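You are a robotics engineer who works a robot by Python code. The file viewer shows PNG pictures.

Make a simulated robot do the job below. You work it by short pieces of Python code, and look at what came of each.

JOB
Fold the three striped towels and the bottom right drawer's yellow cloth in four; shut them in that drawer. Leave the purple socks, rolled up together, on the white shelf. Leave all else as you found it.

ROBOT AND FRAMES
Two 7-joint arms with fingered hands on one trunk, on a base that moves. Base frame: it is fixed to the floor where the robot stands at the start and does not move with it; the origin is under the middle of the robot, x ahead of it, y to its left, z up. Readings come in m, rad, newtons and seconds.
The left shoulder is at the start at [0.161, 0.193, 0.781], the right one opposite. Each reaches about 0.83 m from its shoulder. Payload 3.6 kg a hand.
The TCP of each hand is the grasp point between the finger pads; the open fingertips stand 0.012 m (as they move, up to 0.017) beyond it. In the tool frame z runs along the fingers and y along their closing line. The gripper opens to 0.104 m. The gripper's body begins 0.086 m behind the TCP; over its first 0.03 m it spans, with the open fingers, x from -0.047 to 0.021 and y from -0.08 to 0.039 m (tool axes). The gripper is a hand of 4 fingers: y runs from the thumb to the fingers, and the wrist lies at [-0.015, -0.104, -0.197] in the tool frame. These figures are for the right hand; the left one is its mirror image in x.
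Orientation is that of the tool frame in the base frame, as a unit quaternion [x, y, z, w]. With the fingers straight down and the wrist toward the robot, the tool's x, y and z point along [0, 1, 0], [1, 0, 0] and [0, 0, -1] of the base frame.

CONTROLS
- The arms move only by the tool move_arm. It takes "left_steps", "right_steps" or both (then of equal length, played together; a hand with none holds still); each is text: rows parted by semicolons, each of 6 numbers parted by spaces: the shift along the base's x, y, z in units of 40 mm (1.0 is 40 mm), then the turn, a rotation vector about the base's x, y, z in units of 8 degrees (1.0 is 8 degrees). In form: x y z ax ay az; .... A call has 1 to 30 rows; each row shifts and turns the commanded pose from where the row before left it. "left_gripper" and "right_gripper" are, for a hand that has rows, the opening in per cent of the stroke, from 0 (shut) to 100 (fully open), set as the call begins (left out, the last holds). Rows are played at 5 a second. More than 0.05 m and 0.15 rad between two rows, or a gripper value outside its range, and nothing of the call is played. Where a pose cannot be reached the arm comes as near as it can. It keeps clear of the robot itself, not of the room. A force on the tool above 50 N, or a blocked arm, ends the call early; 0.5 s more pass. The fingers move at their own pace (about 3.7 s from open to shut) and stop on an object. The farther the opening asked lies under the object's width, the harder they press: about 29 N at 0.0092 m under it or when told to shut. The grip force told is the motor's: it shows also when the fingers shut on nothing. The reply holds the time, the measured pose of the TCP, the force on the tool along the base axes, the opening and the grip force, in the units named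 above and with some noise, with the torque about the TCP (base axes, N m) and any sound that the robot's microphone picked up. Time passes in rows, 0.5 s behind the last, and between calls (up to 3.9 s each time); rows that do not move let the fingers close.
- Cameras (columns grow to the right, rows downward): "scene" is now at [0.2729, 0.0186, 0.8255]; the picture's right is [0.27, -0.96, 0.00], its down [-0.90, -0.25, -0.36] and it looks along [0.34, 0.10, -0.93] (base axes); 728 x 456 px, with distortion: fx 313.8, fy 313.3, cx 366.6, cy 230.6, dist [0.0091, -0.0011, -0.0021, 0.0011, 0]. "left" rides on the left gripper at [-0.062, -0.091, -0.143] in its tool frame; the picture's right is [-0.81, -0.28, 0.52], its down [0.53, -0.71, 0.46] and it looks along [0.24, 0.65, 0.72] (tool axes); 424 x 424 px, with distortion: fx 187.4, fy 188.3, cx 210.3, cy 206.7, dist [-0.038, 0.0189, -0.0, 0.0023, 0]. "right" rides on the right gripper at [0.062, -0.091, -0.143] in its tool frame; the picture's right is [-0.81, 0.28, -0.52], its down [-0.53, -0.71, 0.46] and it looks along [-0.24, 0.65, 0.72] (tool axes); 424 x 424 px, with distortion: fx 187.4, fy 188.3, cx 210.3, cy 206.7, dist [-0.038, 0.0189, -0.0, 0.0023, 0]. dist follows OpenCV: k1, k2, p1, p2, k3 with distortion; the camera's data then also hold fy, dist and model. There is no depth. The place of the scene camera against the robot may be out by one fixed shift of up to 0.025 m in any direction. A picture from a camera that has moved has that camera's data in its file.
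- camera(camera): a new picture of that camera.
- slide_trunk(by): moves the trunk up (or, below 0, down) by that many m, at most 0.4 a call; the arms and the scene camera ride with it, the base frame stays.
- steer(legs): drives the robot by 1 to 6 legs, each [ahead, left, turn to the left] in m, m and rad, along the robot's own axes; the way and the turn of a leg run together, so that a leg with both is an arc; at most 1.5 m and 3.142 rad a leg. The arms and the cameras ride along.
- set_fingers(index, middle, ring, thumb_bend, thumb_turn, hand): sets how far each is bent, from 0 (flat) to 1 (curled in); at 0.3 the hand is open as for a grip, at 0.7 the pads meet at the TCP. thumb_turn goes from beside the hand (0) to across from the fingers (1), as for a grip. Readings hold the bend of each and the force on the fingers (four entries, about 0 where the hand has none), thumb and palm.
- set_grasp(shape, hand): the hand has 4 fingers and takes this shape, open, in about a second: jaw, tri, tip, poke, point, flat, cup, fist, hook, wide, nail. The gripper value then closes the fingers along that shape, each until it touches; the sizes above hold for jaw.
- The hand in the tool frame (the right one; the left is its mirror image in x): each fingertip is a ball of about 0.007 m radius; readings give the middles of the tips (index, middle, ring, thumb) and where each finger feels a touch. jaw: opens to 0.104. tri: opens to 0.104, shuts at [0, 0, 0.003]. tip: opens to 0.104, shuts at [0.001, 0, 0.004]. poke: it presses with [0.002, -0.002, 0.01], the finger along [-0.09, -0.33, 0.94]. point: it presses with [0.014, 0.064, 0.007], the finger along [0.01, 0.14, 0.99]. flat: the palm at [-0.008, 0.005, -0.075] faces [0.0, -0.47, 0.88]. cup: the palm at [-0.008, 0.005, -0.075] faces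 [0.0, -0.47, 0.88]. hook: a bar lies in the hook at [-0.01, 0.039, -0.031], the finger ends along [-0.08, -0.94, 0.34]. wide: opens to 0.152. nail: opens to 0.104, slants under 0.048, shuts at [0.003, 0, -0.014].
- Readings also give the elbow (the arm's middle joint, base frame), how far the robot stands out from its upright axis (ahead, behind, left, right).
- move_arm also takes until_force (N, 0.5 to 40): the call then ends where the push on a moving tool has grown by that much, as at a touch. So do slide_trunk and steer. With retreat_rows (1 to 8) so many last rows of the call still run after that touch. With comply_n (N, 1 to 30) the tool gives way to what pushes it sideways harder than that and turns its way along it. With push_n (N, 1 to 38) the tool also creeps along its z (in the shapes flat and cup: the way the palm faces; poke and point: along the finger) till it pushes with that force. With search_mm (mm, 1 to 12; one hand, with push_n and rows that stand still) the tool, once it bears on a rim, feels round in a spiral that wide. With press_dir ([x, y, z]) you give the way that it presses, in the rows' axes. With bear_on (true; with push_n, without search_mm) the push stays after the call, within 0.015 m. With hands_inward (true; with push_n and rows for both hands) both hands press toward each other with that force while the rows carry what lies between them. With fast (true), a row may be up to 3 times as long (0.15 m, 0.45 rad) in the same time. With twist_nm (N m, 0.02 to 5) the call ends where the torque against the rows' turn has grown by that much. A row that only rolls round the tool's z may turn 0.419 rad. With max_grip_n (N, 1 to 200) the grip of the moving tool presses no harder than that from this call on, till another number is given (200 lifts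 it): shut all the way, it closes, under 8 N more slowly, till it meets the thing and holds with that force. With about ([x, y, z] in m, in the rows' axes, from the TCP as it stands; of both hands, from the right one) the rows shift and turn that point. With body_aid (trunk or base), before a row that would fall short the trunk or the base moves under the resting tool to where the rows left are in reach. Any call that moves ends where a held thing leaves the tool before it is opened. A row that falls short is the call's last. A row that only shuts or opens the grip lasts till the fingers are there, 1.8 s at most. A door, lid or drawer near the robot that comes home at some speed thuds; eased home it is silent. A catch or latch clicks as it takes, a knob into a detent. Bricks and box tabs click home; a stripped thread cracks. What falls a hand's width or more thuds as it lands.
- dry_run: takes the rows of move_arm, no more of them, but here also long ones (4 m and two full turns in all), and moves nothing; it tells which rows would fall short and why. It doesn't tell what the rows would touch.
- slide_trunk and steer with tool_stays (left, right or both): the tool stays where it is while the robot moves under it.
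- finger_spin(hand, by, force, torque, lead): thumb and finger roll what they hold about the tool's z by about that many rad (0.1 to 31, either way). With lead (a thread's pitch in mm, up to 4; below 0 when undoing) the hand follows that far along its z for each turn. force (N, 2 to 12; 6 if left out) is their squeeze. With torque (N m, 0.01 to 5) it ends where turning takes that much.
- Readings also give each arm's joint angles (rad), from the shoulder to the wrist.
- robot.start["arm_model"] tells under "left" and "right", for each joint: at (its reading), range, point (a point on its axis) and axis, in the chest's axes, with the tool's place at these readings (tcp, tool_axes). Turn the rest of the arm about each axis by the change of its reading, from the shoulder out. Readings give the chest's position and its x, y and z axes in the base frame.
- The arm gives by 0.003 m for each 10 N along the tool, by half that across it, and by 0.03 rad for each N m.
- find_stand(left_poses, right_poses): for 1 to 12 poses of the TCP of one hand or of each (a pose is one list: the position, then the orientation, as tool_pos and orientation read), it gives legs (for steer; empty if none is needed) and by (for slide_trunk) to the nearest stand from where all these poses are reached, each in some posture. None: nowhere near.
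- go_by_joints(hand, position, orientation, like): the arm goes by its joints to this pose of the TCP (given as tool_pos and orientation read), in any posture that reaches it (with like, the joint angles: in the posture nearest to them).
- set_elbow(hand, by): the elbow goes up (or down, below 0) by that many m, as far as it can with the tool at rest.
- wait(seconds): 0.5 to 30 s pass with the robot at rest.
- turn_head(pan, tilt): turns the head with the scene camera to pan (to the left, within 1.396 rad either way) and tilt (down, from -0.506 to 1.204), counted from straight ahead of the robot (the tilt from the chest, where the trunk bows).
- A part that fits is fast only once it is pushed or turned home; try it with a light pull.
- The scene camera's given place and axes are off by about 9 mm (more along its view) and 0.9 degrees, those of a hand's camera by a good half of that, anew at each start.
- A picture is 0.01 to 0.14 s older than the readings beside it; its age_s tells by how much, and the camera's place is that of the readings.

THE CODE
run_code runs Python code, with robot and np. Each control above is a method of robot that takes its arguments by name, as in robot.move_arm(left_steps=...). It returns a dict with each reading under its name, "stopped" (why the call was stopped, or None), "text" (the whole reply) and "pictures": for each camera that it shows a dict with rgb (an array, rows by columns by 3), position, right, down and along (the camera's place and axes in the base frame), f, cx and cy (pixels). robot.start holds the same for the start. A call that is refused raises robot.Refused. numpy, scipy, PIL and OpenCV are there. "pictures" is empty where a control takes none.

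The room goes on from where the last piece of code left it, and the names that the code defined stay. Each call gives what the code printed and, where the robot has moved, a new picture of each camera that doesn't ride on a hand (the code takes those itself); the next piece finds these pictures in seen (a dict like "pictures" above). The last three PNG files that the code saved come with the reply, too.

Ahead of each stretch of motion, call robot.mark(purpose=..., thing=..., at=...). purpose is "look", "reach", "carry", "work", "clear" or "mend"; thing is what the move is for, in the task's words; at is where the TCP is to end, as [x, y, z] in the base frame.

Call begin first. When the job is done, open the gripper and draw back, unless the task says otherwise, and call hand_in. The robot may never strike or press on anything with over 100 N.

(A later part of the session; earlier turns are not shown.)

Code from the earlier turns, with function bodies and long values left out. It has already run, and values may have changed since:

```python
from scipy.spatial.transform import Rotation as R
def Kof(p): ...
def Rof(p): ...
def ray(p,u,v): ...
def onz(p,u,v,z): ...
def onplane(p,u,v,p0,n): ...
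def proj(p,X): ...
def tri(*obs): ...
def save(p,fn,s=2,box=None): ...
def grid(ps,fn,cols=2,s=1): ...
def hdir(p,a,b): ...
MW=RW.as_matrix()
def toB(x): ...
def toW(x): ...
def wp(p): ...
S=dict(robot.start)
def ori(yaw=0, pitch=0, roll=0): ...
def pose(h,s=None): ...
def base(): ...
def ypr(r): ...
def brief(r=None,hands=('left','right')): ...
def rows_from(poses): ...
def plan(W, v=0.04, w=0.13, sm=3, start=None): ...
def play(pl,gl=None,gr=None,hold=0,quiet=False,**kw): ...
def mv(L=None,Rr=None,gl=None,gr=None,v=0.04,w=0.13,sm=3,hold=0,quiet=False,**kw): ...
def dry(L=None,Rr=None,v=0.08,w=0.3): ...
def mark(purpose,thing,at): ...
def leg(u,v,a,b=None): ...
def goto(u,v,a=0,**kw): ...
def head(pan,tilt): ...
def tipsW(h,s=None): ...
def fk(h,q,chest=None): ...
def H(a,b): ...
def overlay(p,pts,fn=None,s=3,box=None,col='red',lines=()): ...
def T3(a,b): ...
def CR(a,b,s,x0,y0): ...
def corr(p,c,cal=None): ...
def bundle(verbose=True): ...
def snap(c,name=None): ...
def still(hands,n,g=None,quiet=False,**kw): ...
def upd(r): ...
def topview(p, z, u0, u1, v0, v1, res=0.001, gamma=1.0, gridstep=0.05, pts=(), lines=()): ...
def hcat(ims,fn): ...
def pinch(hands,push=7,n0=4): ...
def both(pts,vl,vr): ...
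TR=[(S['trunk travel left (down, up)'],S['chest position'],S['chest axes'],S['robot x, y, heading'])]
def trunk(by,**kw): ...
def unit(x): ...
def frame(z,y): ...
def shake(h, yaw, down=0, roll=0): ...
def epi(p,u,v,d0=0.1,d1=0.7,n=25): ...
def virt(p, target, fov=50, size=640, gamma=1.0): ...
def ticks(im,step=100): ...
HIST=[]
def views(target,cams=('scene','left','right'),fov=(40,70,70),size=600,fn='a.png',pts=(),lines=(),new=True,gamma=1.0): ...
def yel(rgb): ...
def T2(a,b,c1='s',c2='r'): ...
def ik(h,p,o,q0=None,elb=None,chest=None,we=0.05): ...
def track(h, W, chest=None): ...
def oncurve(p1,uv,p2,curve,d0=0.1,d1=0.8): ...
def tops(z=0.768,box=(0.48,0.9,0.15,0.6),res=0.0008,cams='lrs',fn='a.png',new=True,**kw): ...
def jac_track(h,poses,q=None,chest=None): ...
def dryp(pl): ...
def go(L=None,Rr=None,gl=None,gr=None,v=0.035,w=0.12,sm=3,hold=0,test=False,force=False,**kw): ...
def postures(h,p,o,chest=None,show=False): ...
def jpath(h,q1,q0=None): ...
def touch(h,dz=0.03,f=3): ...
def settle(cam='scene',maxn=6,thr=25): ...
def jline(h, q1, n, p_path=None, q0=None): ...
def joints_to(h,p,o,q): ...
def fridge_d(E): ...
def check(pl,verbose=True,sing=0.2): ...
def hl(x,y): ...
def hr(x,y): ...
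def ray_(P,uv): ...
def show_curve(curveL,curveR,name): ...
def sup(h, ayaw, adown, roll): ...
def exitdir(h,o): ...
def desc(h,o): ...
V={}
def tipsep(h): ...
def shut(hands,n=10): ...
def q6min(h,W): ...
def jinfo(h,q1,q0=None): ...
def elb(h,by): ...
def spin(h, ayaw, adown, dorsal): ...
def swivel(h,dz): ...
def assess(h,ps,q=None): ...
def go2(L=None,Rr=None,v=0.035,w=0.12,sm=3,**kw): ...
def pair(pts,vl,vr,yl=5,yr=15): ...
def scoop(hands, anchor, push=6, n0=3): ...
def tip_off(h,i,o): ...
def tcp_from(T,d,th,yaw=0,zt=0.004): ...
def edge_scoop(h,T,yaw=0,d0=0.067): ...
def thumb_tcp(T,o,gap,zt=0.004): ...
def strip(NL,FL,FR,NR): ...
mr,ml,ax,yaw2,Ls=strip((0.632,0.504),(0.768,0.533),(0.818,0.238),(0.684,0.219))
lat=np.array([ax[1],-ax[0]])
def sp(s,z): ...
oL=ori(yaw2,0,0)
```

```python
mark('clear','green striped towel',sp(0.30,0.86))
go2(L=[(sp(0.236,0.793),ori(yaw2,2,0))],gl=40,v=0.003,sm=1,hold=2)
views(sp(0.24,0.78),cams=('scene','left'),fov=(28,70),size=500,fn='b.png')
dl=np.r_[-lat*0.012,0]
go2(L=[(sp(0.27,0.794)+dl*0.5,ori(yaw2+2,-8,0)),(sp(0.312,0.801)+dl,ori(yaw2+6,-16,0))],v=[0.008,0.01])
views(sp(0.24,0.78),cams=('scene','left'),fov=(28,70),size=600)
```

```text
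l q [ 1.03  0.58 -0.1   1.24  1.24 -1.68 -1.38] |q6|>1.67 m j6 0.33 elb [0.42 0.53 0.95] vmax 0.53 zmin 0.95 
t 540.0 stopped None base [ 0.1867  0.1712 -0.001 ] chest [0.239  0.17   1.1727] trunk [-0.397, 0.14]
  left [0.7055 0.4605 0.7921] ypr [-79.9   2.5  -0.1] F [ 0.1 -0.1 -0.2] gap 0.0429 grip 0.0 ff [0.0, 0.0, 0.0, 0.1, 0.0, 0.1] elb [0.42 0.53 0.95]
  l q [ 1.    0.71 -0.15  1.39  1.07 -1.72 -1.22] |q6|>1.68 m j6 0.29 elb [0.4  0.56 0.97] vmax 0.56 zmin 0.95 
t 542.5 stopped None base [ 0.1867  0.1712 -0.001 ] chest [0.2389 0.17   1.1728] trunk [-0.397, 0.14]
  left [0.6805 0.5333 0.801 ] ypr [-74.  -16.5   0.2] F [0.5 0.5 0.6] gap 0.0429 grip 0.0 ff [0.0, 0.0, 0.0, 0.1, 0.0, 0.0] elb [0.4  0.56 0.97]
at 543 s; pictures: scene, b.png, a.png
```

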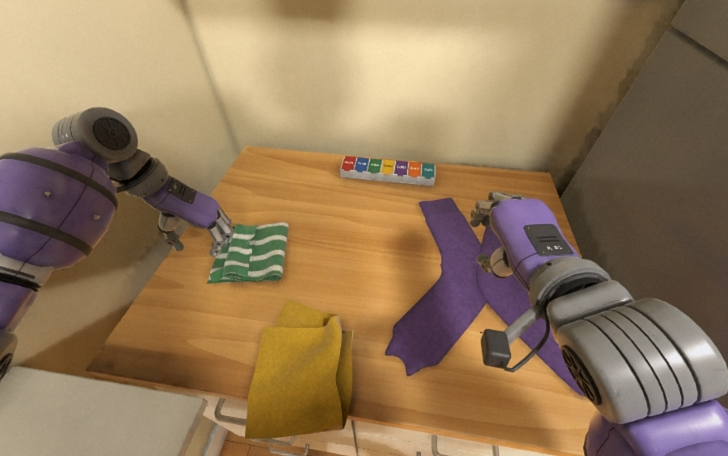

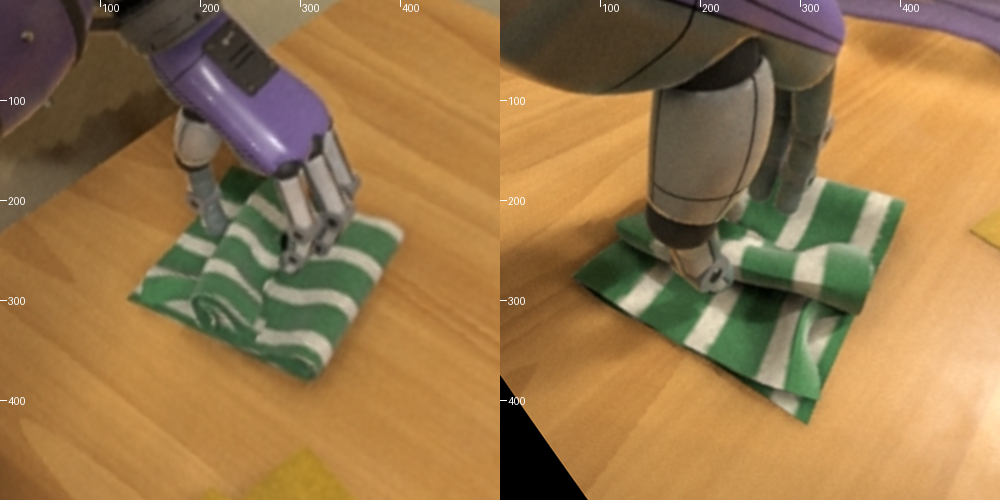

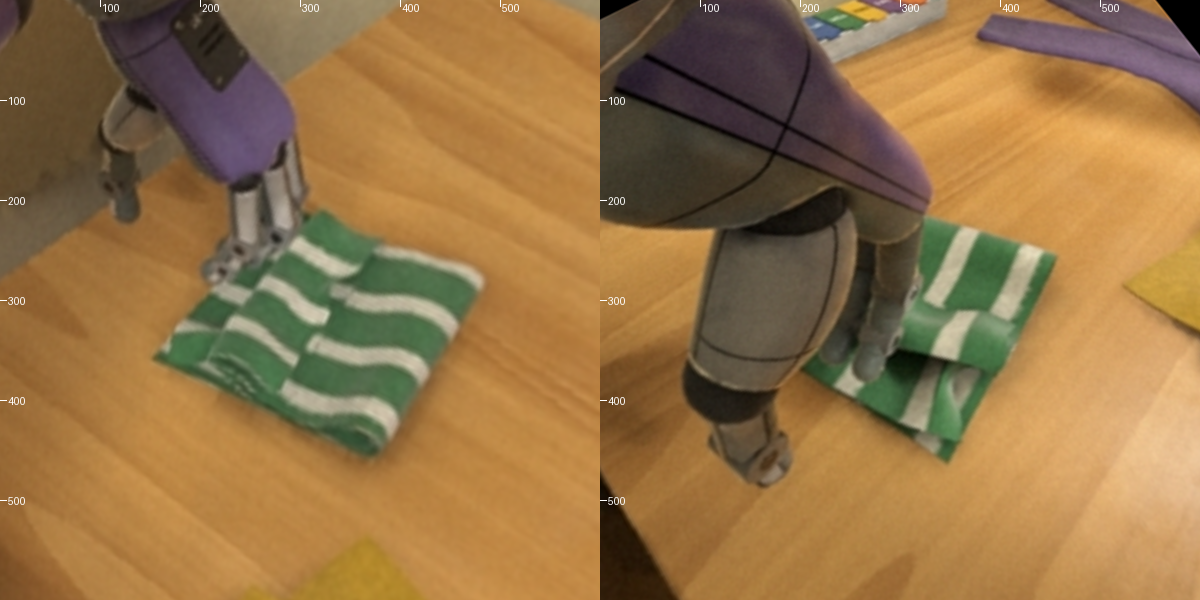

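```python
tops(0.774,box=(0.60,0.84,0.32,0.58),res=0.0004,cams='sl',fn='b.png',new=False)
for n_,a,b in [('flap near corner',(278,390),(420,327)),('flap s2 end',(322,318),(385-0,310)),('fold2 near',(372,458),(456,256)),('L1',(154,358),(348,461))]:
    print(n_,tri((V['s'],*a),(V['l'],*b)))
```

```text
flap near corner (array([0.6502, 0.4325, 0.7782]), [0.0016, 0.0016])
flap s2 end (array([0.6774, 0.439 , 0.7923]), [0.0139, 0.0139])
fold2 near (array([0.6591, 0.3733, 0.7721]), [0.0043, 0.0043])
L1 (array([0.6344, 0.5056, 0.7616]), [0.0001, 0.0001])
at 543 s; pictures: b.png
```

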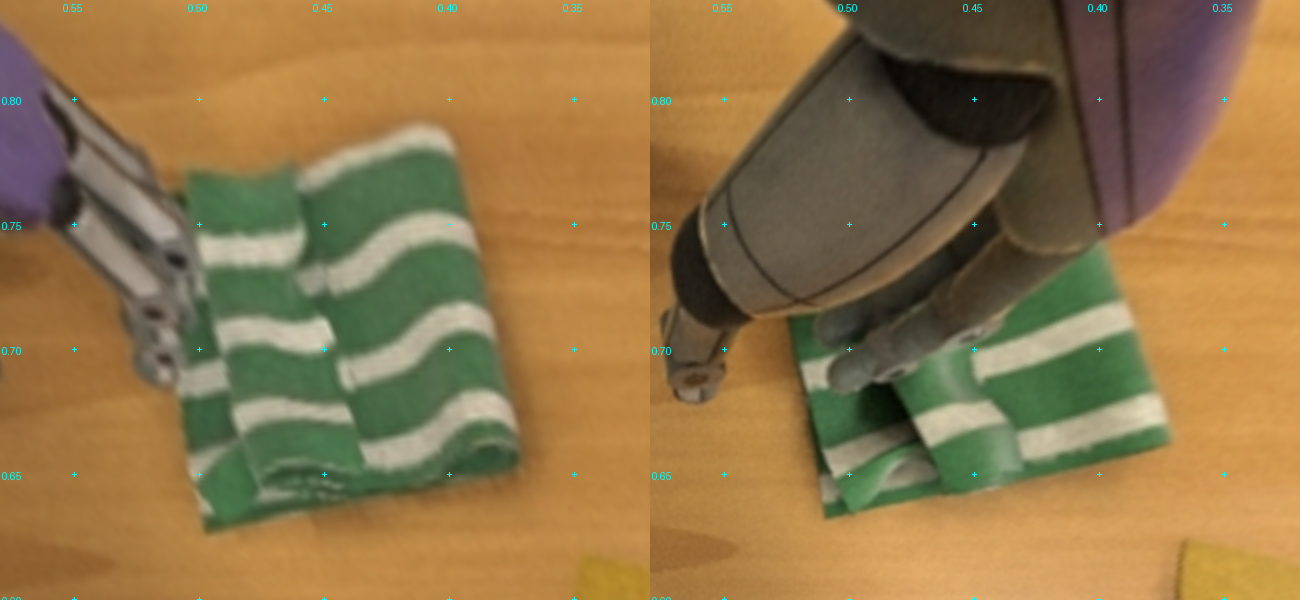

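```python
o=ori(yaw2,-20,0); off=(tip_off('left',0,o)+tip_off('left',1,o))/2
def fp(s,z): return np.r_[mr+ax*s-lat*0.006,z]-off
mark('mend','green striped towel',fp(0.30,0.775))
go2(L=[(fp(0.275,0.808),o),(fp(0.215,0.805),o),(fp(0.207,0.79),o)],v=0.02)
touch(['left'],0.02,1.2); z=tipsW('left')[:2,2].mean(); print(z,S['left_wrist_force'])
z=max(z+0.0025,0.7735)
go2(L=[(fp(0.215,z),o),(fp(0.255,z),o)],v=0.006,sm=2)
views(sp(0.25,0.78),cams=('scene','left'),fov=(26,70),size=600)
```

```text
l q [ 1.1   0.58 -0.32  1.43  0.97 -1.76 -1.13] |q6|>1.73 m j6 0.22 elb [0.43 0.52 0.96] vmax 0.56 zmin 0.96 
t 544.6 stopped None base [ 0.1867  0.1712 -0.001 ] chest [0.239  0.17   1.1727] trunk [-0.397, 0.14]
  left [0.7027 0.4553 0.8036] ypr [-80.  -19.8  -0.1] F [0.7 0.6 0.4] gap 0.0429 grip 0.1 ff [0.0, 0.0, 0.0, 0.0, 0.0, 0.0] elb [0.43 0.52 0.96]
0.771268289861801 [0.5, 0.6, 1.1]
  l q [ 1.07  0.65 -0.28  1.36  1.01 -1.71 -1.25] |q6|>1.71 m j6 0.29 elb [0.42 0.54 0.96] vmax 0.54 zmin 0.96 
t 549.0 stopped None base [ 0.1867  0.1712 -0.001 ] chest [0.2389 0.1699 1.1727] trunk [-0.397, 0.14]
  left [0.6937 0.504  0.787 ] ypr [-80.  -20.2   0. ] F [0.7 0.5 0.5] gap 0.0432 grip 0.0 ff [0.1, 0.1, 0.0, 0.0, 0.0, 0.1] elb [0.42 0.55 0.96]
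at 549 s; pictures: scene, a.png
```

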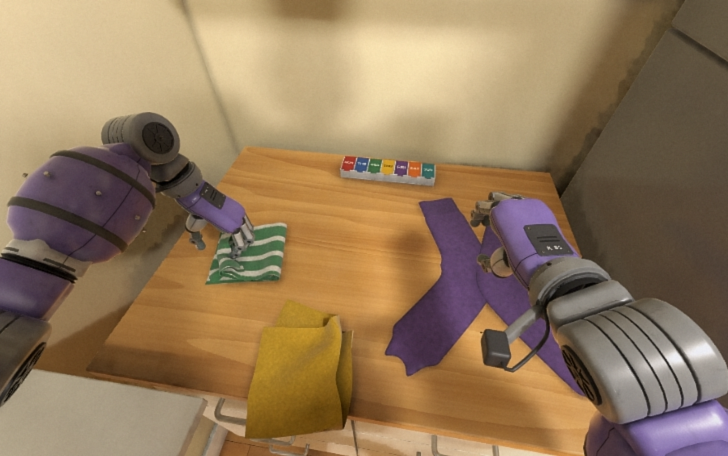

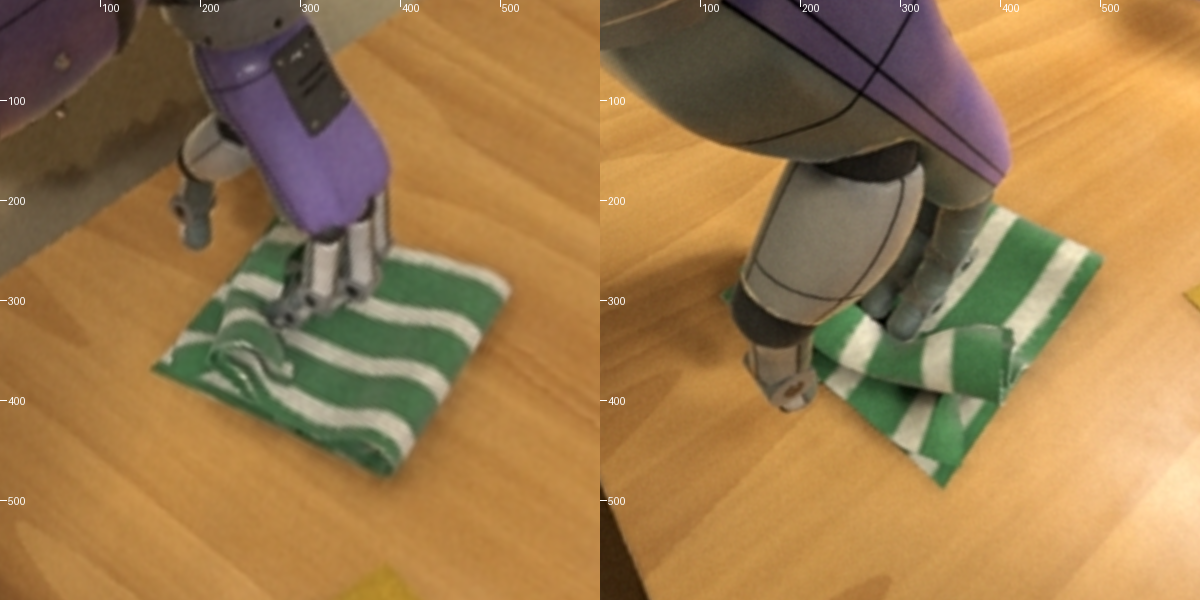

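```python
dl=np.r_[-lat*0.008,0]
go2(L=[(fp(0.305,z+0.001)+dl,o),(fp(0.315,z+0.03)+dl,o),((0.66,0.53,0.88),ori(-55,-8,0))],v=[0.007,0.012,0.03],sm=2)
views(sp(0.24,0.78),cams=('scene','left'),fov=(26,60),size=600)
tops(0.770,box=(0.60,0.84,0.32,0.58),res=0.0004,cams='sl',fn='b.png',new=False)
```

```text
l q [ 0.88  0.78  0.08  1.66  1.2  -1.75 -0.81] |q6|>1.71 m j6 0.24 elb [0.37 0.58 0.97] vmax 0.58 zmin 0.97 
t 552.5 stopped None base [ 0.1867  0.1712 -0.001 ] chest [0.2387 0.1699 1.1735] trunk [-0.397, 0.14]
  left [0.6593 0.5297 0.8795] ypr [-55.4  -8.   -0.3] F [-0.2  0.5 -0.1] gap 0.0432 grip 0.1 ff [0.0, 0.0, 0.0, 0.0, 0.1, 0.1] elb [0.36 0.59 0.98]
at 552 s; pictures: scene, a.png, b.png
```

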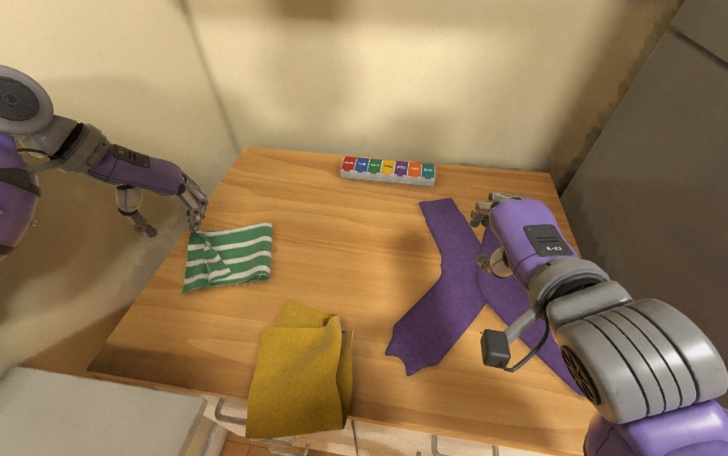

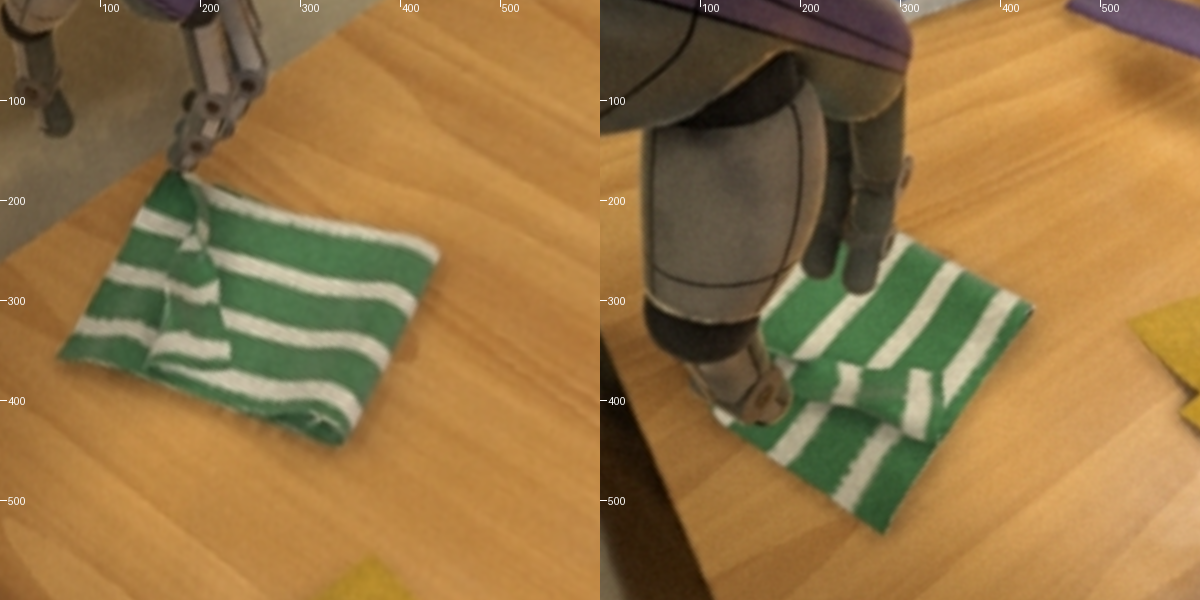

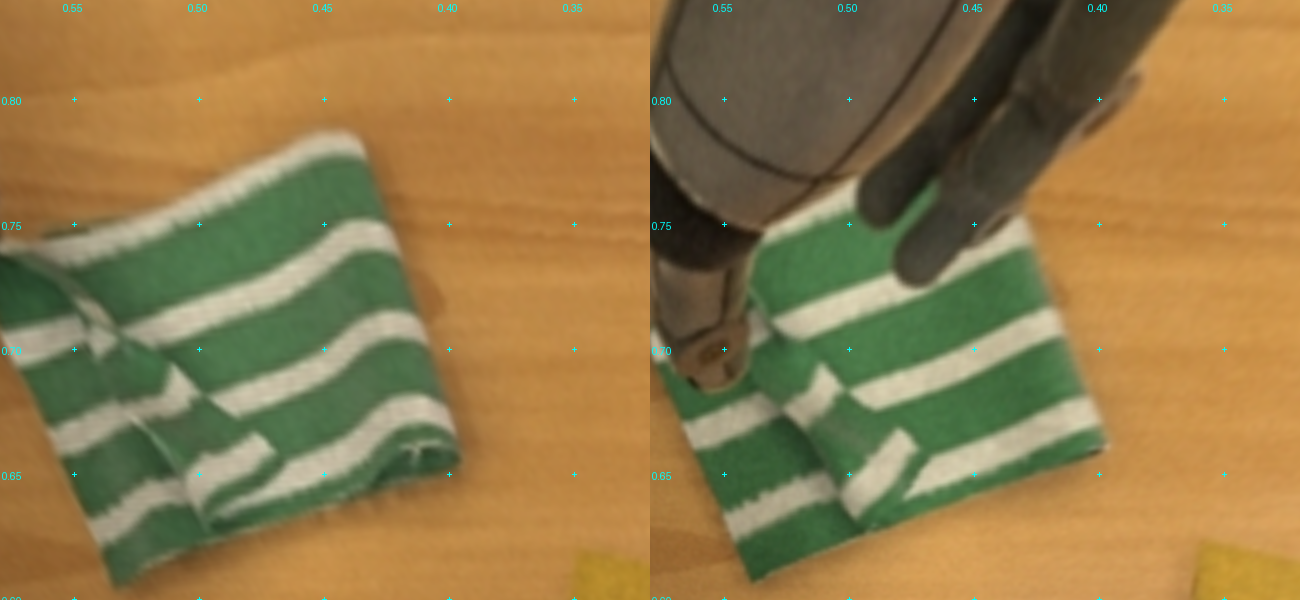

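```python
def foldline(A,Bp):
    A,Bp=np.array(A,float),np.array(Bp,float); m=(A+Bp)/2; t=unit(Bp-A); n=np.array([-t[1],t[0]]); return m,n,t,np.degrees(np.arctan2(-n[1],-n[0]))
m,n,t,yw=foldline((0.655,0.394),(0.787,0.434)); print(m,n,yw)
o=ori(yw,-2,0); G=np.r_[m+n*(0.034-0.012)-t*0.005,0.80]
mark('reach','green striped towel',G-[0,0,0.026])
go2(L=[(G+np.r_[n*0.03,0.04],ori(yw+5,-3,0)),(G,o)],gl=52)
views(G-[0,0,0.025],cams=('scene','left'),fov=(22,55),size=600,pts=[np.r_[x[:2],0.76] for x in tipsW('left')])
```

```text
[0.721 0.414] [-0.29   0.957] -73.14160123226173
left elbow [0.38  0.557 0.951] [0.906, 0.66, 0.182, 1.653, 1.08, -1.866, -0.871] None
  l q [ 1.    0.48 -0.04  1.4   1.06 -1.7  -1.19] |q6|>1.70 m j6 0.15 elb [0.42 0.51 0.93] vmax 0.55 zmin 0.93 
t 555.1 stopped None base [ 0.1867  0.1712 -0.001 ] chest [0.239  0.17   1.1724] trunk [-0.397, 0.14]
  left [0.7094 0.433  0.7998] ypr [-72.9  -1.8  -0.1] F [ 0.   0.1 -0.2] gap 0.0536 grip 0.0 ff [0.0, 0.2, 0.1, 0.1, 0.0, 0.0] elb [0.41 0.52 0.94]
at 555 s; pictures: scene, a.png
```

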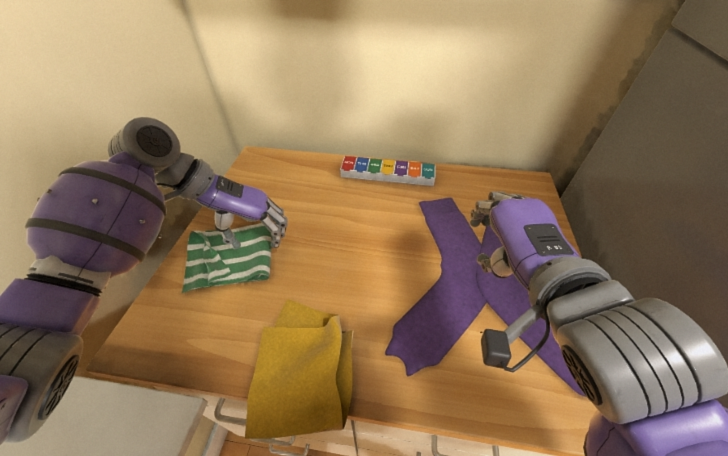

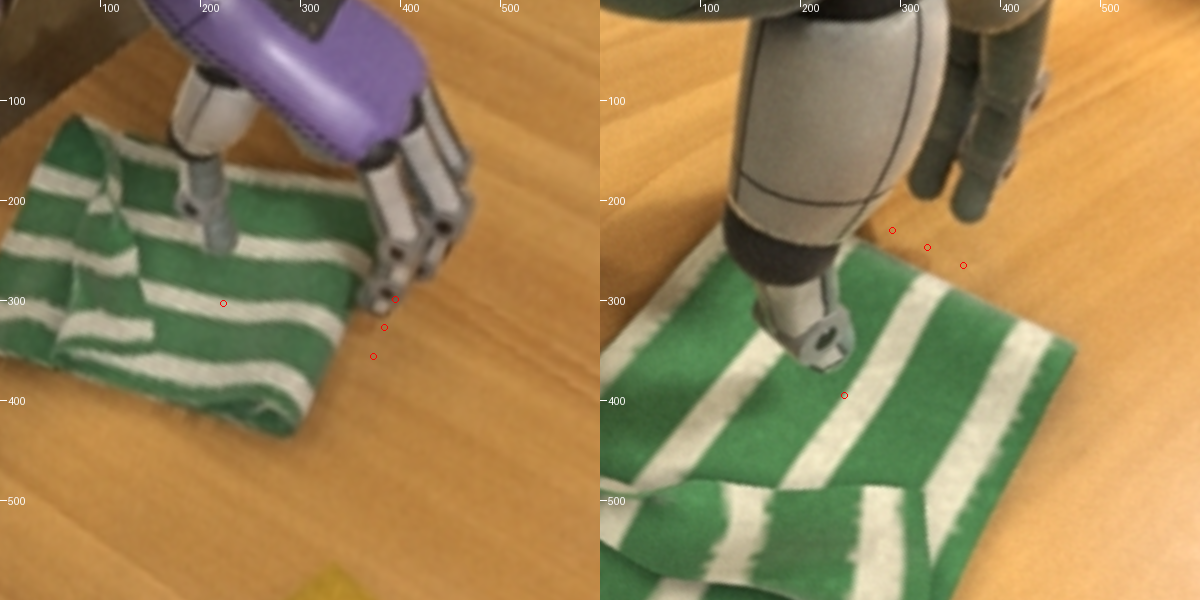

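```python
play(plan({'left':[(G+np.r_[n*0.004,-0.033],o)]},0.004,0.1,1),until_force=2,quiet=True)
scoop(['left'],{'left':'thumb'})
views(G+np.r_[n*0.03,-0.02],cams=('scene','left'),fov=(22,60),size=600)
```

```text
t 558.2 stopped None base [ 0.1866  0.1712 -0.001 ] chest [0.2385 0.1697 1.1725] trunk [-0.396, 0.14]
  left [0.7095 0.4367 0.7728] ypr [-73.4  -1.9  -0.1] F [-0.9  0.1  5.8] gap 0.0536 grip 0.1 ff [4.8, 0.3, 0.0, 0.1, 0.1, 0.0] elb [0.41 0.52 0.94]
t 561.4 stopped None base [ 0.1866  0.1712 -0.001 ] chest [0.2384 0.1697 1.1725] trunk [-0.396, 0.14]
  left [0.7021 0.4626 0.7741] ypr [-73.4  -2.2   0.1] F [-1.6  0.9  6.1] gap 0.0 grip 28.8 ff [0.0, 0.0, 0.0, 0.0, 0.0, 0.1] elb [0.4  0.53 0.94]
  tipsep left [0.0155 0.0126 0.0112]
[[0.698, 0.457, 0.769], [0.715, 0.465, 0.771], [0.729, 0.47, 0.773], [0.7, 0.473, 0.77]]
at 561 s; pictures: scene, a.png
```

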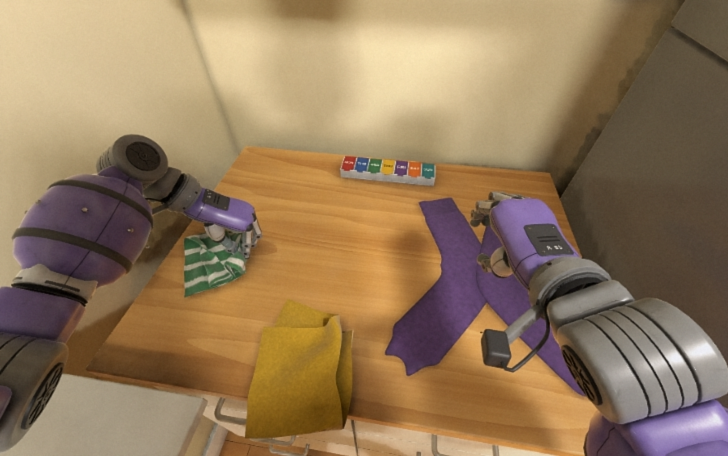

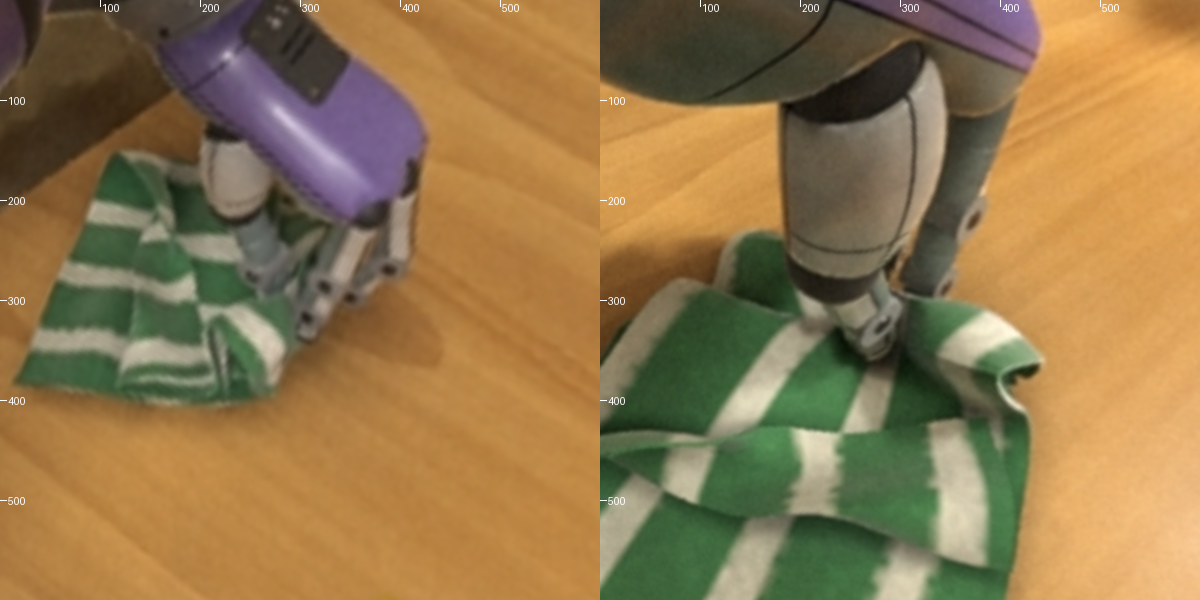

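```python
mark('carry','green striped towel',(0.36,0.39,0.82))
p,o=pose('left')
go2(L=[(p+np.r_[-n*0.005,0.05],o),(p+np.r_[-n*0.02,0.15],ori(-78,0,0))],v=0.014)
print(tipsep('left'))
views(pose('left')[0]-[0,0,0.04],cams=('scene','left'),fov=(24,70),size=600)
```

```text
l q [ 1.2   0.61 -0.1   1.47  1.3  -1.89 -1.04] |q6|>1.61 m j6 0.12 elb [0.44 0.54 0.99] vmax 0.54 zmin 0.94 
t 564.5 stopped None base [ 0.1867  0.1712 -0.001 ] chest [0.2391 0.1699 1.1726] trunk [-0.396, 0.14]
  left [0.708  0.4436 0.9216] ypr [-77.9   0.2   0.1] F [-0.   0.6 -0.5] gap 0.0 grip 29.1 ff [0.0, 0.0, 0.1, 0.1, 0.0, 0.0] elb [0.43 0.57 1.  ]
[0.0135 0.0141 0.0107]
at 565 s; pictures: scene, a.png
```

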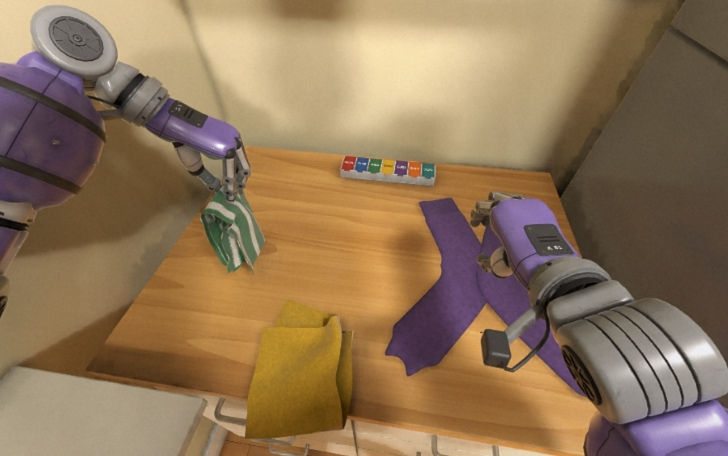

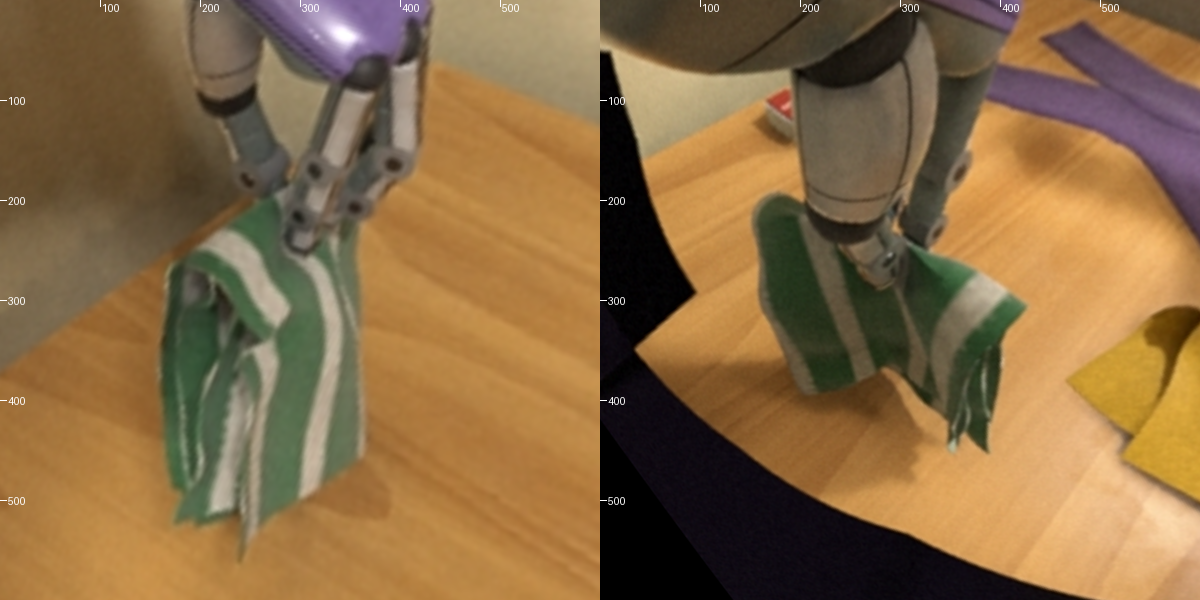

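```python
mark('carry','green striped towel',(0.48,0.10,0.15))
go2(L=[((0.69,0.38,0.97),ori(-40,8,0)),((0.68,0.32,0.98),ori(-5,15,0))],v=0.025,w=0.1)
goto(-0.195,0.085,0.0)
print(S['stands out'],S['left_joint angles'],S['right_joint angles'])
for x in TR: print(x[0],np.round(toW(np.array(x[1])),3),x[3])
```

```text
l q [ 1.    0.55 -0.37  2.4   0.37 -1.74  0.61] |q6|>1.50 m j4 0.12 elb [0.41 0.52 0.94] vmax 0.57 zmin 0.94 
t 568.6 stopped None base [ 0.1867  0.1712 -0.001 ] chest [0.2389 0.1699 1.1727] trunk [-0.396, 0.14]
  left [0.6797 0.32   0.9799] ypr [-4.8 15.  -0.1] F [ 0.3 -0.  -0.5] gap 0.0 grip 29.0 ff [0.1, 0.0, 0.1, 0.1, 0.0, 0.0] elb [0.41 0.52 0.94]
t 571.5 stopped None base [-0.2061  0.0836 -0.001 ] chest [-0.1517  0.0849  1.1727] trunk [-0.397, 0.14]
  left [0.2889 0.2358 0.9799] ypr [-4.7 15.  -0. ] F [ 0.4 -0.2 -0.2] gap 0.0 grip 28.8 ff [0.0, 0.0, 0.1, 0.1, 0.0, 0.0] elb [0.02 0.43 0.94]
  right [ 0.2797 -0.0248  0.9202] ypr [12.2 34.3  0.1] F [-0.8  0.1  2.1] gap 0.0374 grip 0.1 ff [0.0, 0.0, 0.1, 0.0, 0.0, 0.0] elb [-0.11 -0.22  0.87]
[0.53, 0.26, 0.42, 0.38] [1.004, 0.546, -0.374, 2.395, 0.368, -1.747, 0.611] [0.478, 0.41, -0.33, 2.429, -0.016, -1.058, 0.417]
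[-0.013, 0.523] [-0.058  0.047  0.796] [-0.2064, 0.0167, 0.146]
[-0.413, 0.123] [-0.156  0.046  1.189] [-0.2064, 0.0167, 0.146]
[-0.528, 0.008] [-0.216  0.045  1.309] [-0.2064, 0.0167, 0.146]
[-0.506, 0.03] [0.198 0.164 1.289] [0.1596, 0.1918, 0.146]
[-0.435, 0.101] [0.233 0.165 1.212] [0.1596, 0.1918, 0.146]
[-0.526, 0.01] [0.181 0.164 1.308] [0.1596, 0.1918, 0.146]
[-0.396, 0.14] [0.239 0.17  1.173] [0.1616, 0.1951, 0.136]
at 572 s; pictures: scene
```

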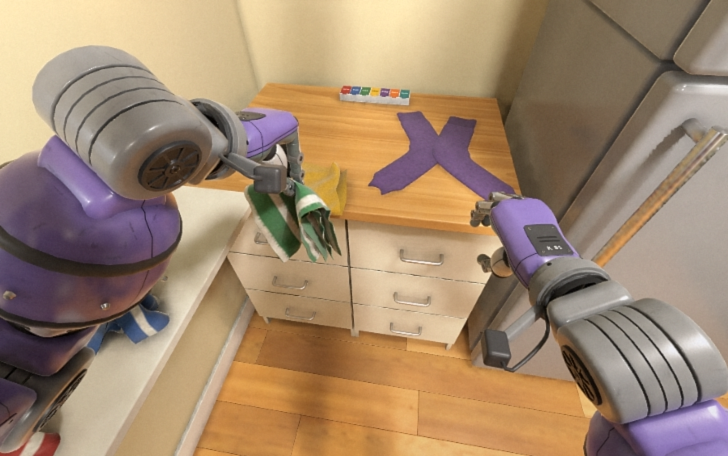

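```python
Lw=[((0.34,0.25,0.83),ori(0,28,0))]; Rw=[((0.32,0.03,0.70),ori(0,44,0))]
go2(L=Lw,Rr=Rw,v=0.03,test=True)
```

```text
  l q [ 0.6   0.51 -0.44  2.07 -0.17 -0.97  0.75] |q6|>0.97 m j4 0.12 elb [-0.08  0.42  0.89] vmax 0.44 zmin 0.89 
  r q [ 0.3  -0.4   0.06  1.51 -0.65  0.13  0.25] |q6|>0.07 m j2 0.00 elb [-0.16  0.01  0.87] fr 0.35 ['SING']
test False True
at 574 s; pictures: scene
```

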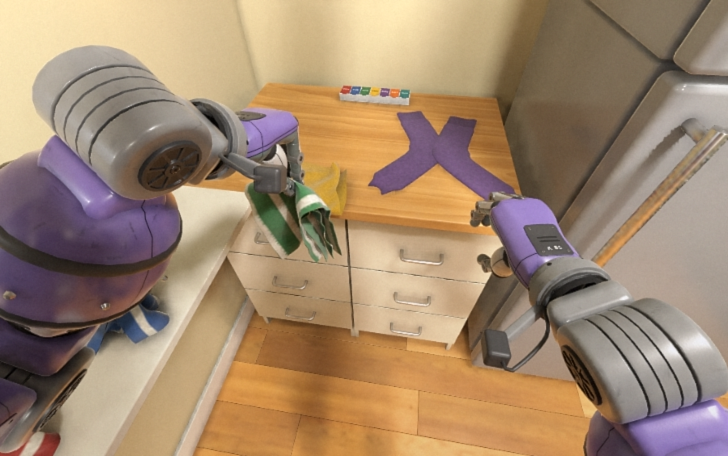

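```python
last=None
for i,p_ in enumerate(HIST):
    s=p_.get('S')
    if s is None: continue
    if s['t']==last: continue
    last=s['t']
    if s['chest position'][2]<1.0:
        print(i,round(s['t'],1),np.round(s['robot x, y, heading'],2),'R',np.round(toW(np.array(s['right_tool_pos'])),3),s['right_joint angles'],np.round(toW(np.array(s['right_elbow'])),2),'L',np.round(toW(np.array(s['left_tool_pos'])),2),s['left_joint angles'],np.round(toW(np.array(s['left_elbow'])),2))
```

```text
at 574 s; pictures: none, as the robot has not moved
```

```python
def chest_at(rec,b=None):
    # chest pose of a recorded trunk state, moved to base b=(u,v,a)
    b=base() if b is None else np.array(b); bx=rec[3]; b0=np.r_[toW(np.array([bx[0],bx[1],0]))[:2],bx[2]-np.radians(7.85)]
    c=toW(np.array(rec[1])); C=MW.T@np.array(rec[2]).T; Rz=R.from_euler('z',b[2]-b0[2]).as_matrix()
    return Rz@(c-[b0[0],b0[1],0])+[b[0],b[1],0],Rz@C
def squat_sim(h,q,p,o,recA,recB,dz,n=10,b=None):
    (c0,C0),(c1,C1)=chest_at(recA,b),chest_at(recB,b); r0,r1=R.from_matrix(C0),R.from_matrix(C1); out=[]
    for f in np.linspace(0,1,n+1)[1:]:
        ch=(c0+(c1-c0)*f,(R.from_rotvec(f*(r1*r0.inv()).as_rotvec())*r0).as_matrix())
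        q,e,pts=jac_track(h,[(np.array(p)+[0,0,dz*f],o)],q,ch)[0]; out.append((q,e,pts[3]))
    print(h,'end q',np.round(q,2),'err %.3f'%max(x[1] for x in out),'min|q6| %.2f'%min(abs(x[0][5]) for x in out),'elbows',np.round([x[2] for x in out[::3]],2).tolist()); return q
print(base(),chest_at(TR[-1])[0])
for Rw in ([((0.33,0.03,0.76),ori(0,25,0))],[((0.33,0.03,0.74),ori(0,15,0))]):
    a=assess('right',plan({'right':Rw})['right']); print(a['q6'],np.round(a['q'],2))
    q=squat_sim('right',a['q'],Rw[0][0],Rw[0][1],TR[-1],TR[0],-0.383)
    ch=chest_at(TR[0]); pl=plan({'right':[((0.405,0.031,0.25),ori(0,44,0)),((0.457,0.03,0.201),None),((0.37,0.03,0.201),None)]},start={'right':(np.array(Rw[0][0])-[0,0,0.383],Rw[0][1])})['right']
    print([np.round(x[0][4:],2).tolist() for x in jac_track('right',pl,q,ch)])
for Lw in ([((0.34,0.22,0.83),ori(5,28,0))],[((0.36,0.20,0.82),ori(10,25,0))]):
    a=assess('left',plan({'left':Lw})['left']); print(np.round(a['q'],2),np.round(a['e'],2))
    squat_sim('left',a['q'],Lw[0][0],Lw[0][1],TR[-1],TR[0],-0.383)
```

```text
[-0.2061  0.0836 -0.001 ] [-0.154   0.0823  1.1729]
0.856082279398838 [ 0.5   0.04 -0.43  1.84 -0.49 -0.86  0.58]
right end q [ 0.55  0.02 -0.45  2.07 -0.61 -0.82  0.56] err 0.000 min|q6| 0.82 elbows [[-0.11, -0.11, 0.81], [-0.11, -0.11, 0.7], [-0.11, -0.1, 0.58], [-0.11, -0.1, 0.47]]
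[[-0.61, -0.82, 0.56], [-0.65, -0.75, 0.61], [-0.76, -0.59, 0.71], [-1.05, -0.3, 0.9], [-1.74, -0.35, 1.73], [-1.93, -0.54, 2.12], [-2.02, -0.67, 2.37], [-2.06, -0.73, 2.48], [-2.07, -0.75, 2.47], [-2.06, -0.75, 2.42], [-2.06, -0.75, 2.4]]
1.0339402460851352 [ 0.6   0.06 -0.46  1.78 -0.33 -1.03  0.54]
right end q [ 0.66  0.06 -0.47  2.03 -0.45 -1.04  0.52] err 0.000 min|q6| 1.04 elbows [[-0.08, -0.11, 0.82], [-0.08, -0.11, 0.7], [-0.08, -0.11, 0.58], [-0.08, -0.11, 0.47]]
[[-0.45, -1.04, 0.52], [-0.49, -0.95, 0.56], [-0.6, -0.77, 0.66], [-0.87, -0.49, 0.85], [-1.77, -0.17, 1.57], [-1.95, -0.49, 2.09], [-2.05, -0.65, 2.37], [-2.09, -0.72, 2.49], [-2.1, -0.74, 2.48], [-2.09, -0.74, 2.43], [-2.09, -0.74, 2.41]]
[ 0.66  0.43 -0.56  2.06 -0.34 -1.11  0.86] [-0.06  0.39  0.88]
left end q [ 0.71  0.45 -0.52  2.31 -0.48 -1.14  0.85] err 0.000 min|q6| 1.11 elbows [[-0.06, 0.39, 0.84], [-0.06, 0.4, 0.72], [-0.06, 0.4, 0.61], [-0.06, 0.4, 0.49]]
[ 0.77  0.34 -0.64  1.93 -0.39 -1.23  0.93] [-0.03  0.37  0.88]
left end q [ 0.84  0.36 -0.62  2.2  -0.52 -1.28  0.9 ] err 0.000 min|q6| 1.23 elbows [[-0.03, 0.37, 0.84], [-0.03, 0.37, 0.72], [-0.02, 0.37, 0.6], [-0.02, 0.37, 0.48]]
at 574 s; pictures: none, as the robot has not moved
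```

```python
Lw=[((0.35,0.21,0.83),ori(8,26,0))]; Rw=[((0.33,0.03,0.76),ori(-3,25,0))]
mark('reach','bottom right drawer',(0.457,0.03,0.201))
go2(L=Lw,Rr=Rw,v=0.03,gr=27)
elb('left',-0.03)
squat_sim('left',np.array(S['left_joint angles']),*pose('left'),TR[-1],TR[0],-0.383)
```

```text
l q [ 0.73  0.39 -0.61  2.01 -0.35 -1.21  0.89] |q6|>1.21 m j4 0.13 elb [-0.04  0.38  0.88] vmax 0.43 zmin 0.88 
  r q [ 0.49 -0.   -0.43  1.83 -0.57 -0.87  0.62] |q6|>0.87 m j4 0.11 elb [-0.11 -0.09  0.85] fr 0.35 
t 576.3 stopped None base [-0.2065  0.0836 -0.001 ] chest [-0.1517  0.0849  1.1729] trunk [-0.397, 0.14]
  left [0.3501 0.2102 0.8296] ypr [ 7.7 25.8  0.3] F [ 1.  -0.2 -0.1] gap 0.0 grip 28.6 ff [0.0, 0.1, 0.0, 0.0, 0.0, 0.1] elb [-0.04  0.38  0.88]
  right [0.3311 0.0299 0.7598] ypr [-3.  25.3 -0.2] F [-0.1 -0.5  1.5] gap 0.0268 grip 0.0 ff [0.1, 0.0, 0.0, 0.0, 0.1, 0.1] elb [-0.07 -0.15  0.86]
left elbow [-0.077  0.308  0.857] [0.597, 0.131, -0.36, 2.002, -0.391, -1.094, 0.564] None
left end q [ 0.66  0.13 -0.36  2.27 -0.49 -1.1   0.54] err 0.000 min|q6| 1.10 elbows [[-0.08, 0.31, 0.82], [-0.07, 0.31, 0.7], [-0.07, 0.31, 0.58], [-0.08, 0.31, 0.47]]
at 578 s; pictures: scene
```

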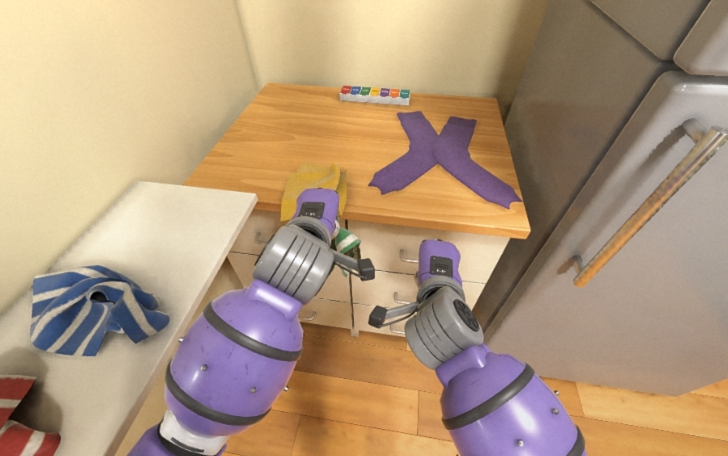

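```python
trunk(-0.383)
head(0.0,0.6)
go2(Rr=[((0.405,0.031,0.25),ori(-3,42,0))],v=0.025)
print(S['right_joint angles'])
views([0.455,0.025,0.20],cams=('scene','right'),fov=(30,70),size=640,pts=[(0.455,0.025,0.20)])
```

```text
t 582.8 stopped None base [-0.2065  0.0836 -0.001 ] chest [-0.0578  0.0849  0.7966] trunk [-0.014, 0.523]
  left [0.3508 0.2102 0.4473] ypr [ 7.9 25.7 -0.3] F [ 0.9 -0.2  0.3] gap 0.0 grip 29.0 ff [0.0, 0.0, 0.0, 0.1, 0.0, 0.0] elb [-0.06  0.34  0.48]
  right [0.331  0.0301 0.3773] ypr [-2.9 25.1 -0. ] F [ 0.2 -0.5  1.6] gap 0.0268 grip 0.0 ff [0.0, 0.0, 0.0, 0.0, 0.1, 0.0] elb [-0.07 -0.16  0.47]
[0.58, 0.29, 0.32, 0.31] [0.6669, 0.0918, -0.7395]
  r q [ 0.87  0.09 -0.67  1.18 -1.68 -0.69  2.  ] |q6|>0.62 m j4 0.49 elb [-0.01 -0.12  0.47] fr 0.35 
t 585.8 stopped None base [-0.2065  0.0836 -0.001 ] chest [-0.0578  0.085   0.7968] trunk [-0.014, 0.523]
  right [0.4051 0.0311 0.2506] ypr [-3.  42.   0.1] F [ 0.1 -0.2  2.1] gap 0.027 grip 0.1 ff [0.0, 0.0, 0.0, 0.1, 0.0, 0.1] elb [ 0.01 -0.14  0.48]
[0.951, 0.176, -0.867, 1.178, -1.503, -0.81, 1.998]
at 586 s; pictures: scene, a.png
```

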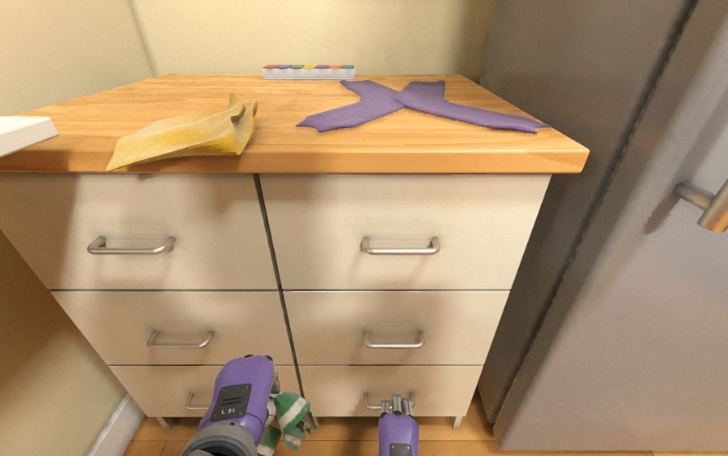

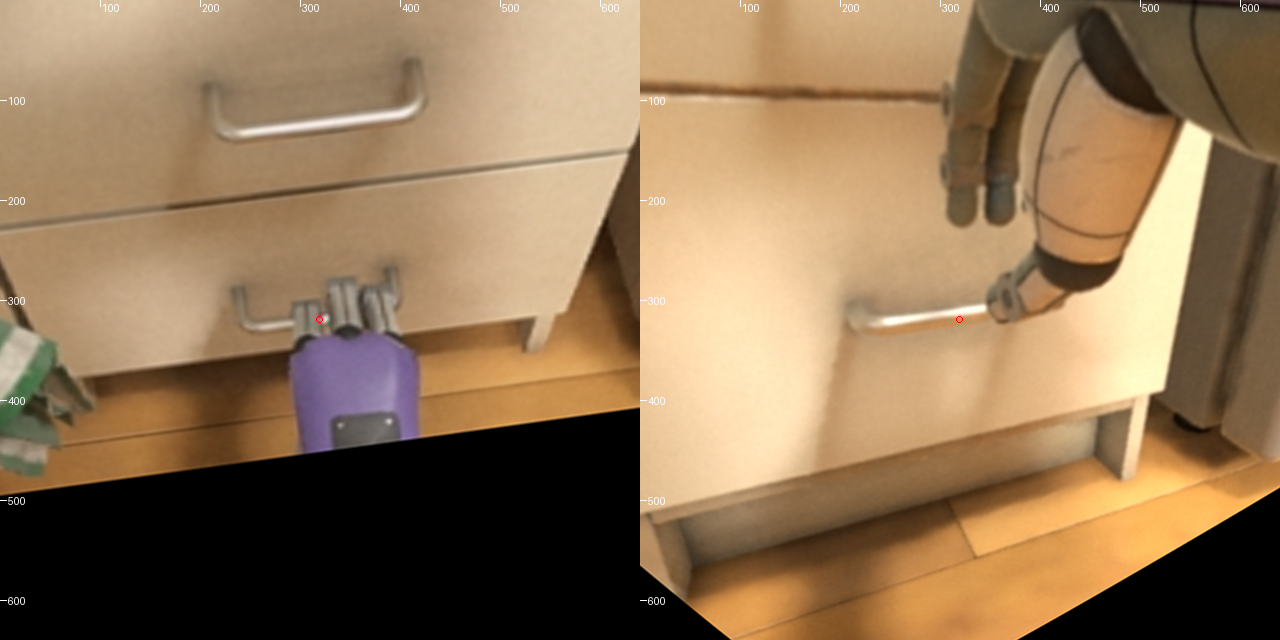

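```python
go2(Rr=[((0.457,0.030,0.201),ori(-1,44,0))],v=0.008,sm=1,until_force=6)
shut(['right'],7)
mark('work','bottom right drawer',(0.157,0.03,0.201))
p,o=pose('right')
for d in (0.12,0.10,0.09):
    if dryp(plan({'right':[(p-[d,0,0],None)]},0.012,0.1,2)): break
print(d)
play(plan({'right':[(p-[d,0,0],None)]},0.012,0.1,2),until_force=30)
```

```text
r q [ 1.26 -0.07 -1.06  0.35 -1.77 -0.87  2.64] |q6|>0.81 m j4 0.31 elb [ 0.1  -0.06  0.51] fr 0.31 
t 589.2 stopped None base [-0.2065  0.0836 -0.001 ] chest [-0.058   0.0849  0.7968] trunk [-0.014, 0.523]
  right [0.4565 0.0298 0.2011] ypr [-1.  44.1  0.2] F [-2.7  0.9  2.5] gap 0.0265 grip 0.0 ff [0.0, 2.8, 0.0, 0.0, 0.0, 0.0] elb [ 0.1  -0.06  0.51]
t 591.9 stopped None base [-0.2065  0.0836 -0.001 ] chest [-0.0571  0.0849  0.7966] trunk [-0.014, 0.523]
  right [0.458  0.0286 0.1985] ypr [-0.9 43.5  0.1] F [10.5  1.4 -3.3] gap 0.0 grip 29.5 ff [15.8, 6.9, 4.6, 0.0, 24.7, 0.1] elb [ 0.1  -0.06  0.51]
  tipsep right [0.0107 0.0103 0.0162]
0.12
t 597.7 stopped None base [-0.2065  0.0836 -0.001 ] chest [-0.0572  0.0849  0.7962] trunk [-0.014, 0.523]
  right [0.3418 0.029  0.1974] ypr [-0.8 43.8  0.1] F [12.5  0.5 -2.2] gap 0.0 grip 29.1 ff [15.5, 6.1, 6.8, 0.0, 23.9, 0.0] elb [ 0.04 -0.15  0.48]
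at 598 s; pictures: scene
```

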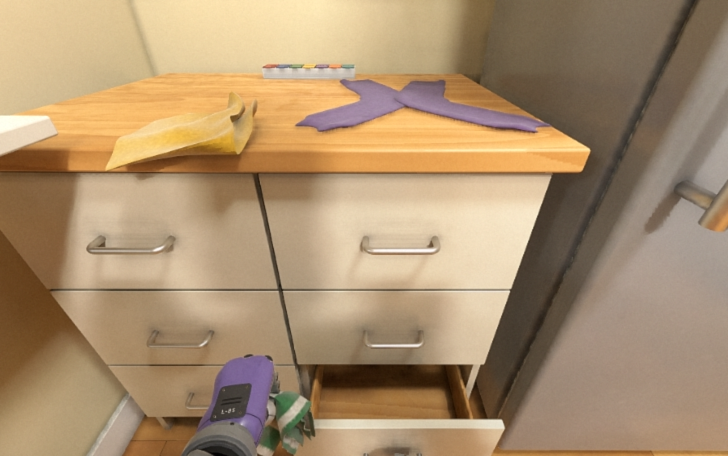

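```python
r=upd(robot.steer(legs=[[-0.18,0,0]],until_force=15)); brief()
head(0.0,1.0)
views([0.25,0.03,0.2],cams=('scene','right'),fov=(60,80),size=600)
```

```text
t 601.9 stopped None base [-0.3812  0.0865  0.005 ] chest [-0.2344  0.0849  0.7962] trunk [-0.014, 0.522]
  left [0.174  0.2103 0.4466] ypr [ 7.9 25.6 -0.2] F [ 0.8 -0.2  0. ] gap 0.0 grip 28.3 ff [0.0, 0.1, 0.0, 0.0, 0.0, 0.0] elb [-0.24  0.34  0.47]
  right [0.1641 0.0285 0.1976] ypr [-1.  43.8  0.2] F [11.9 -0.1 -1.5] gap 0.0 grip 28.9 ff [16.3, 5.8, 6.9, 0.0, 23.3, 0.0] elb [-0.14 -0.15  0.48]
at 603 s; pictures: scene, a.png
```

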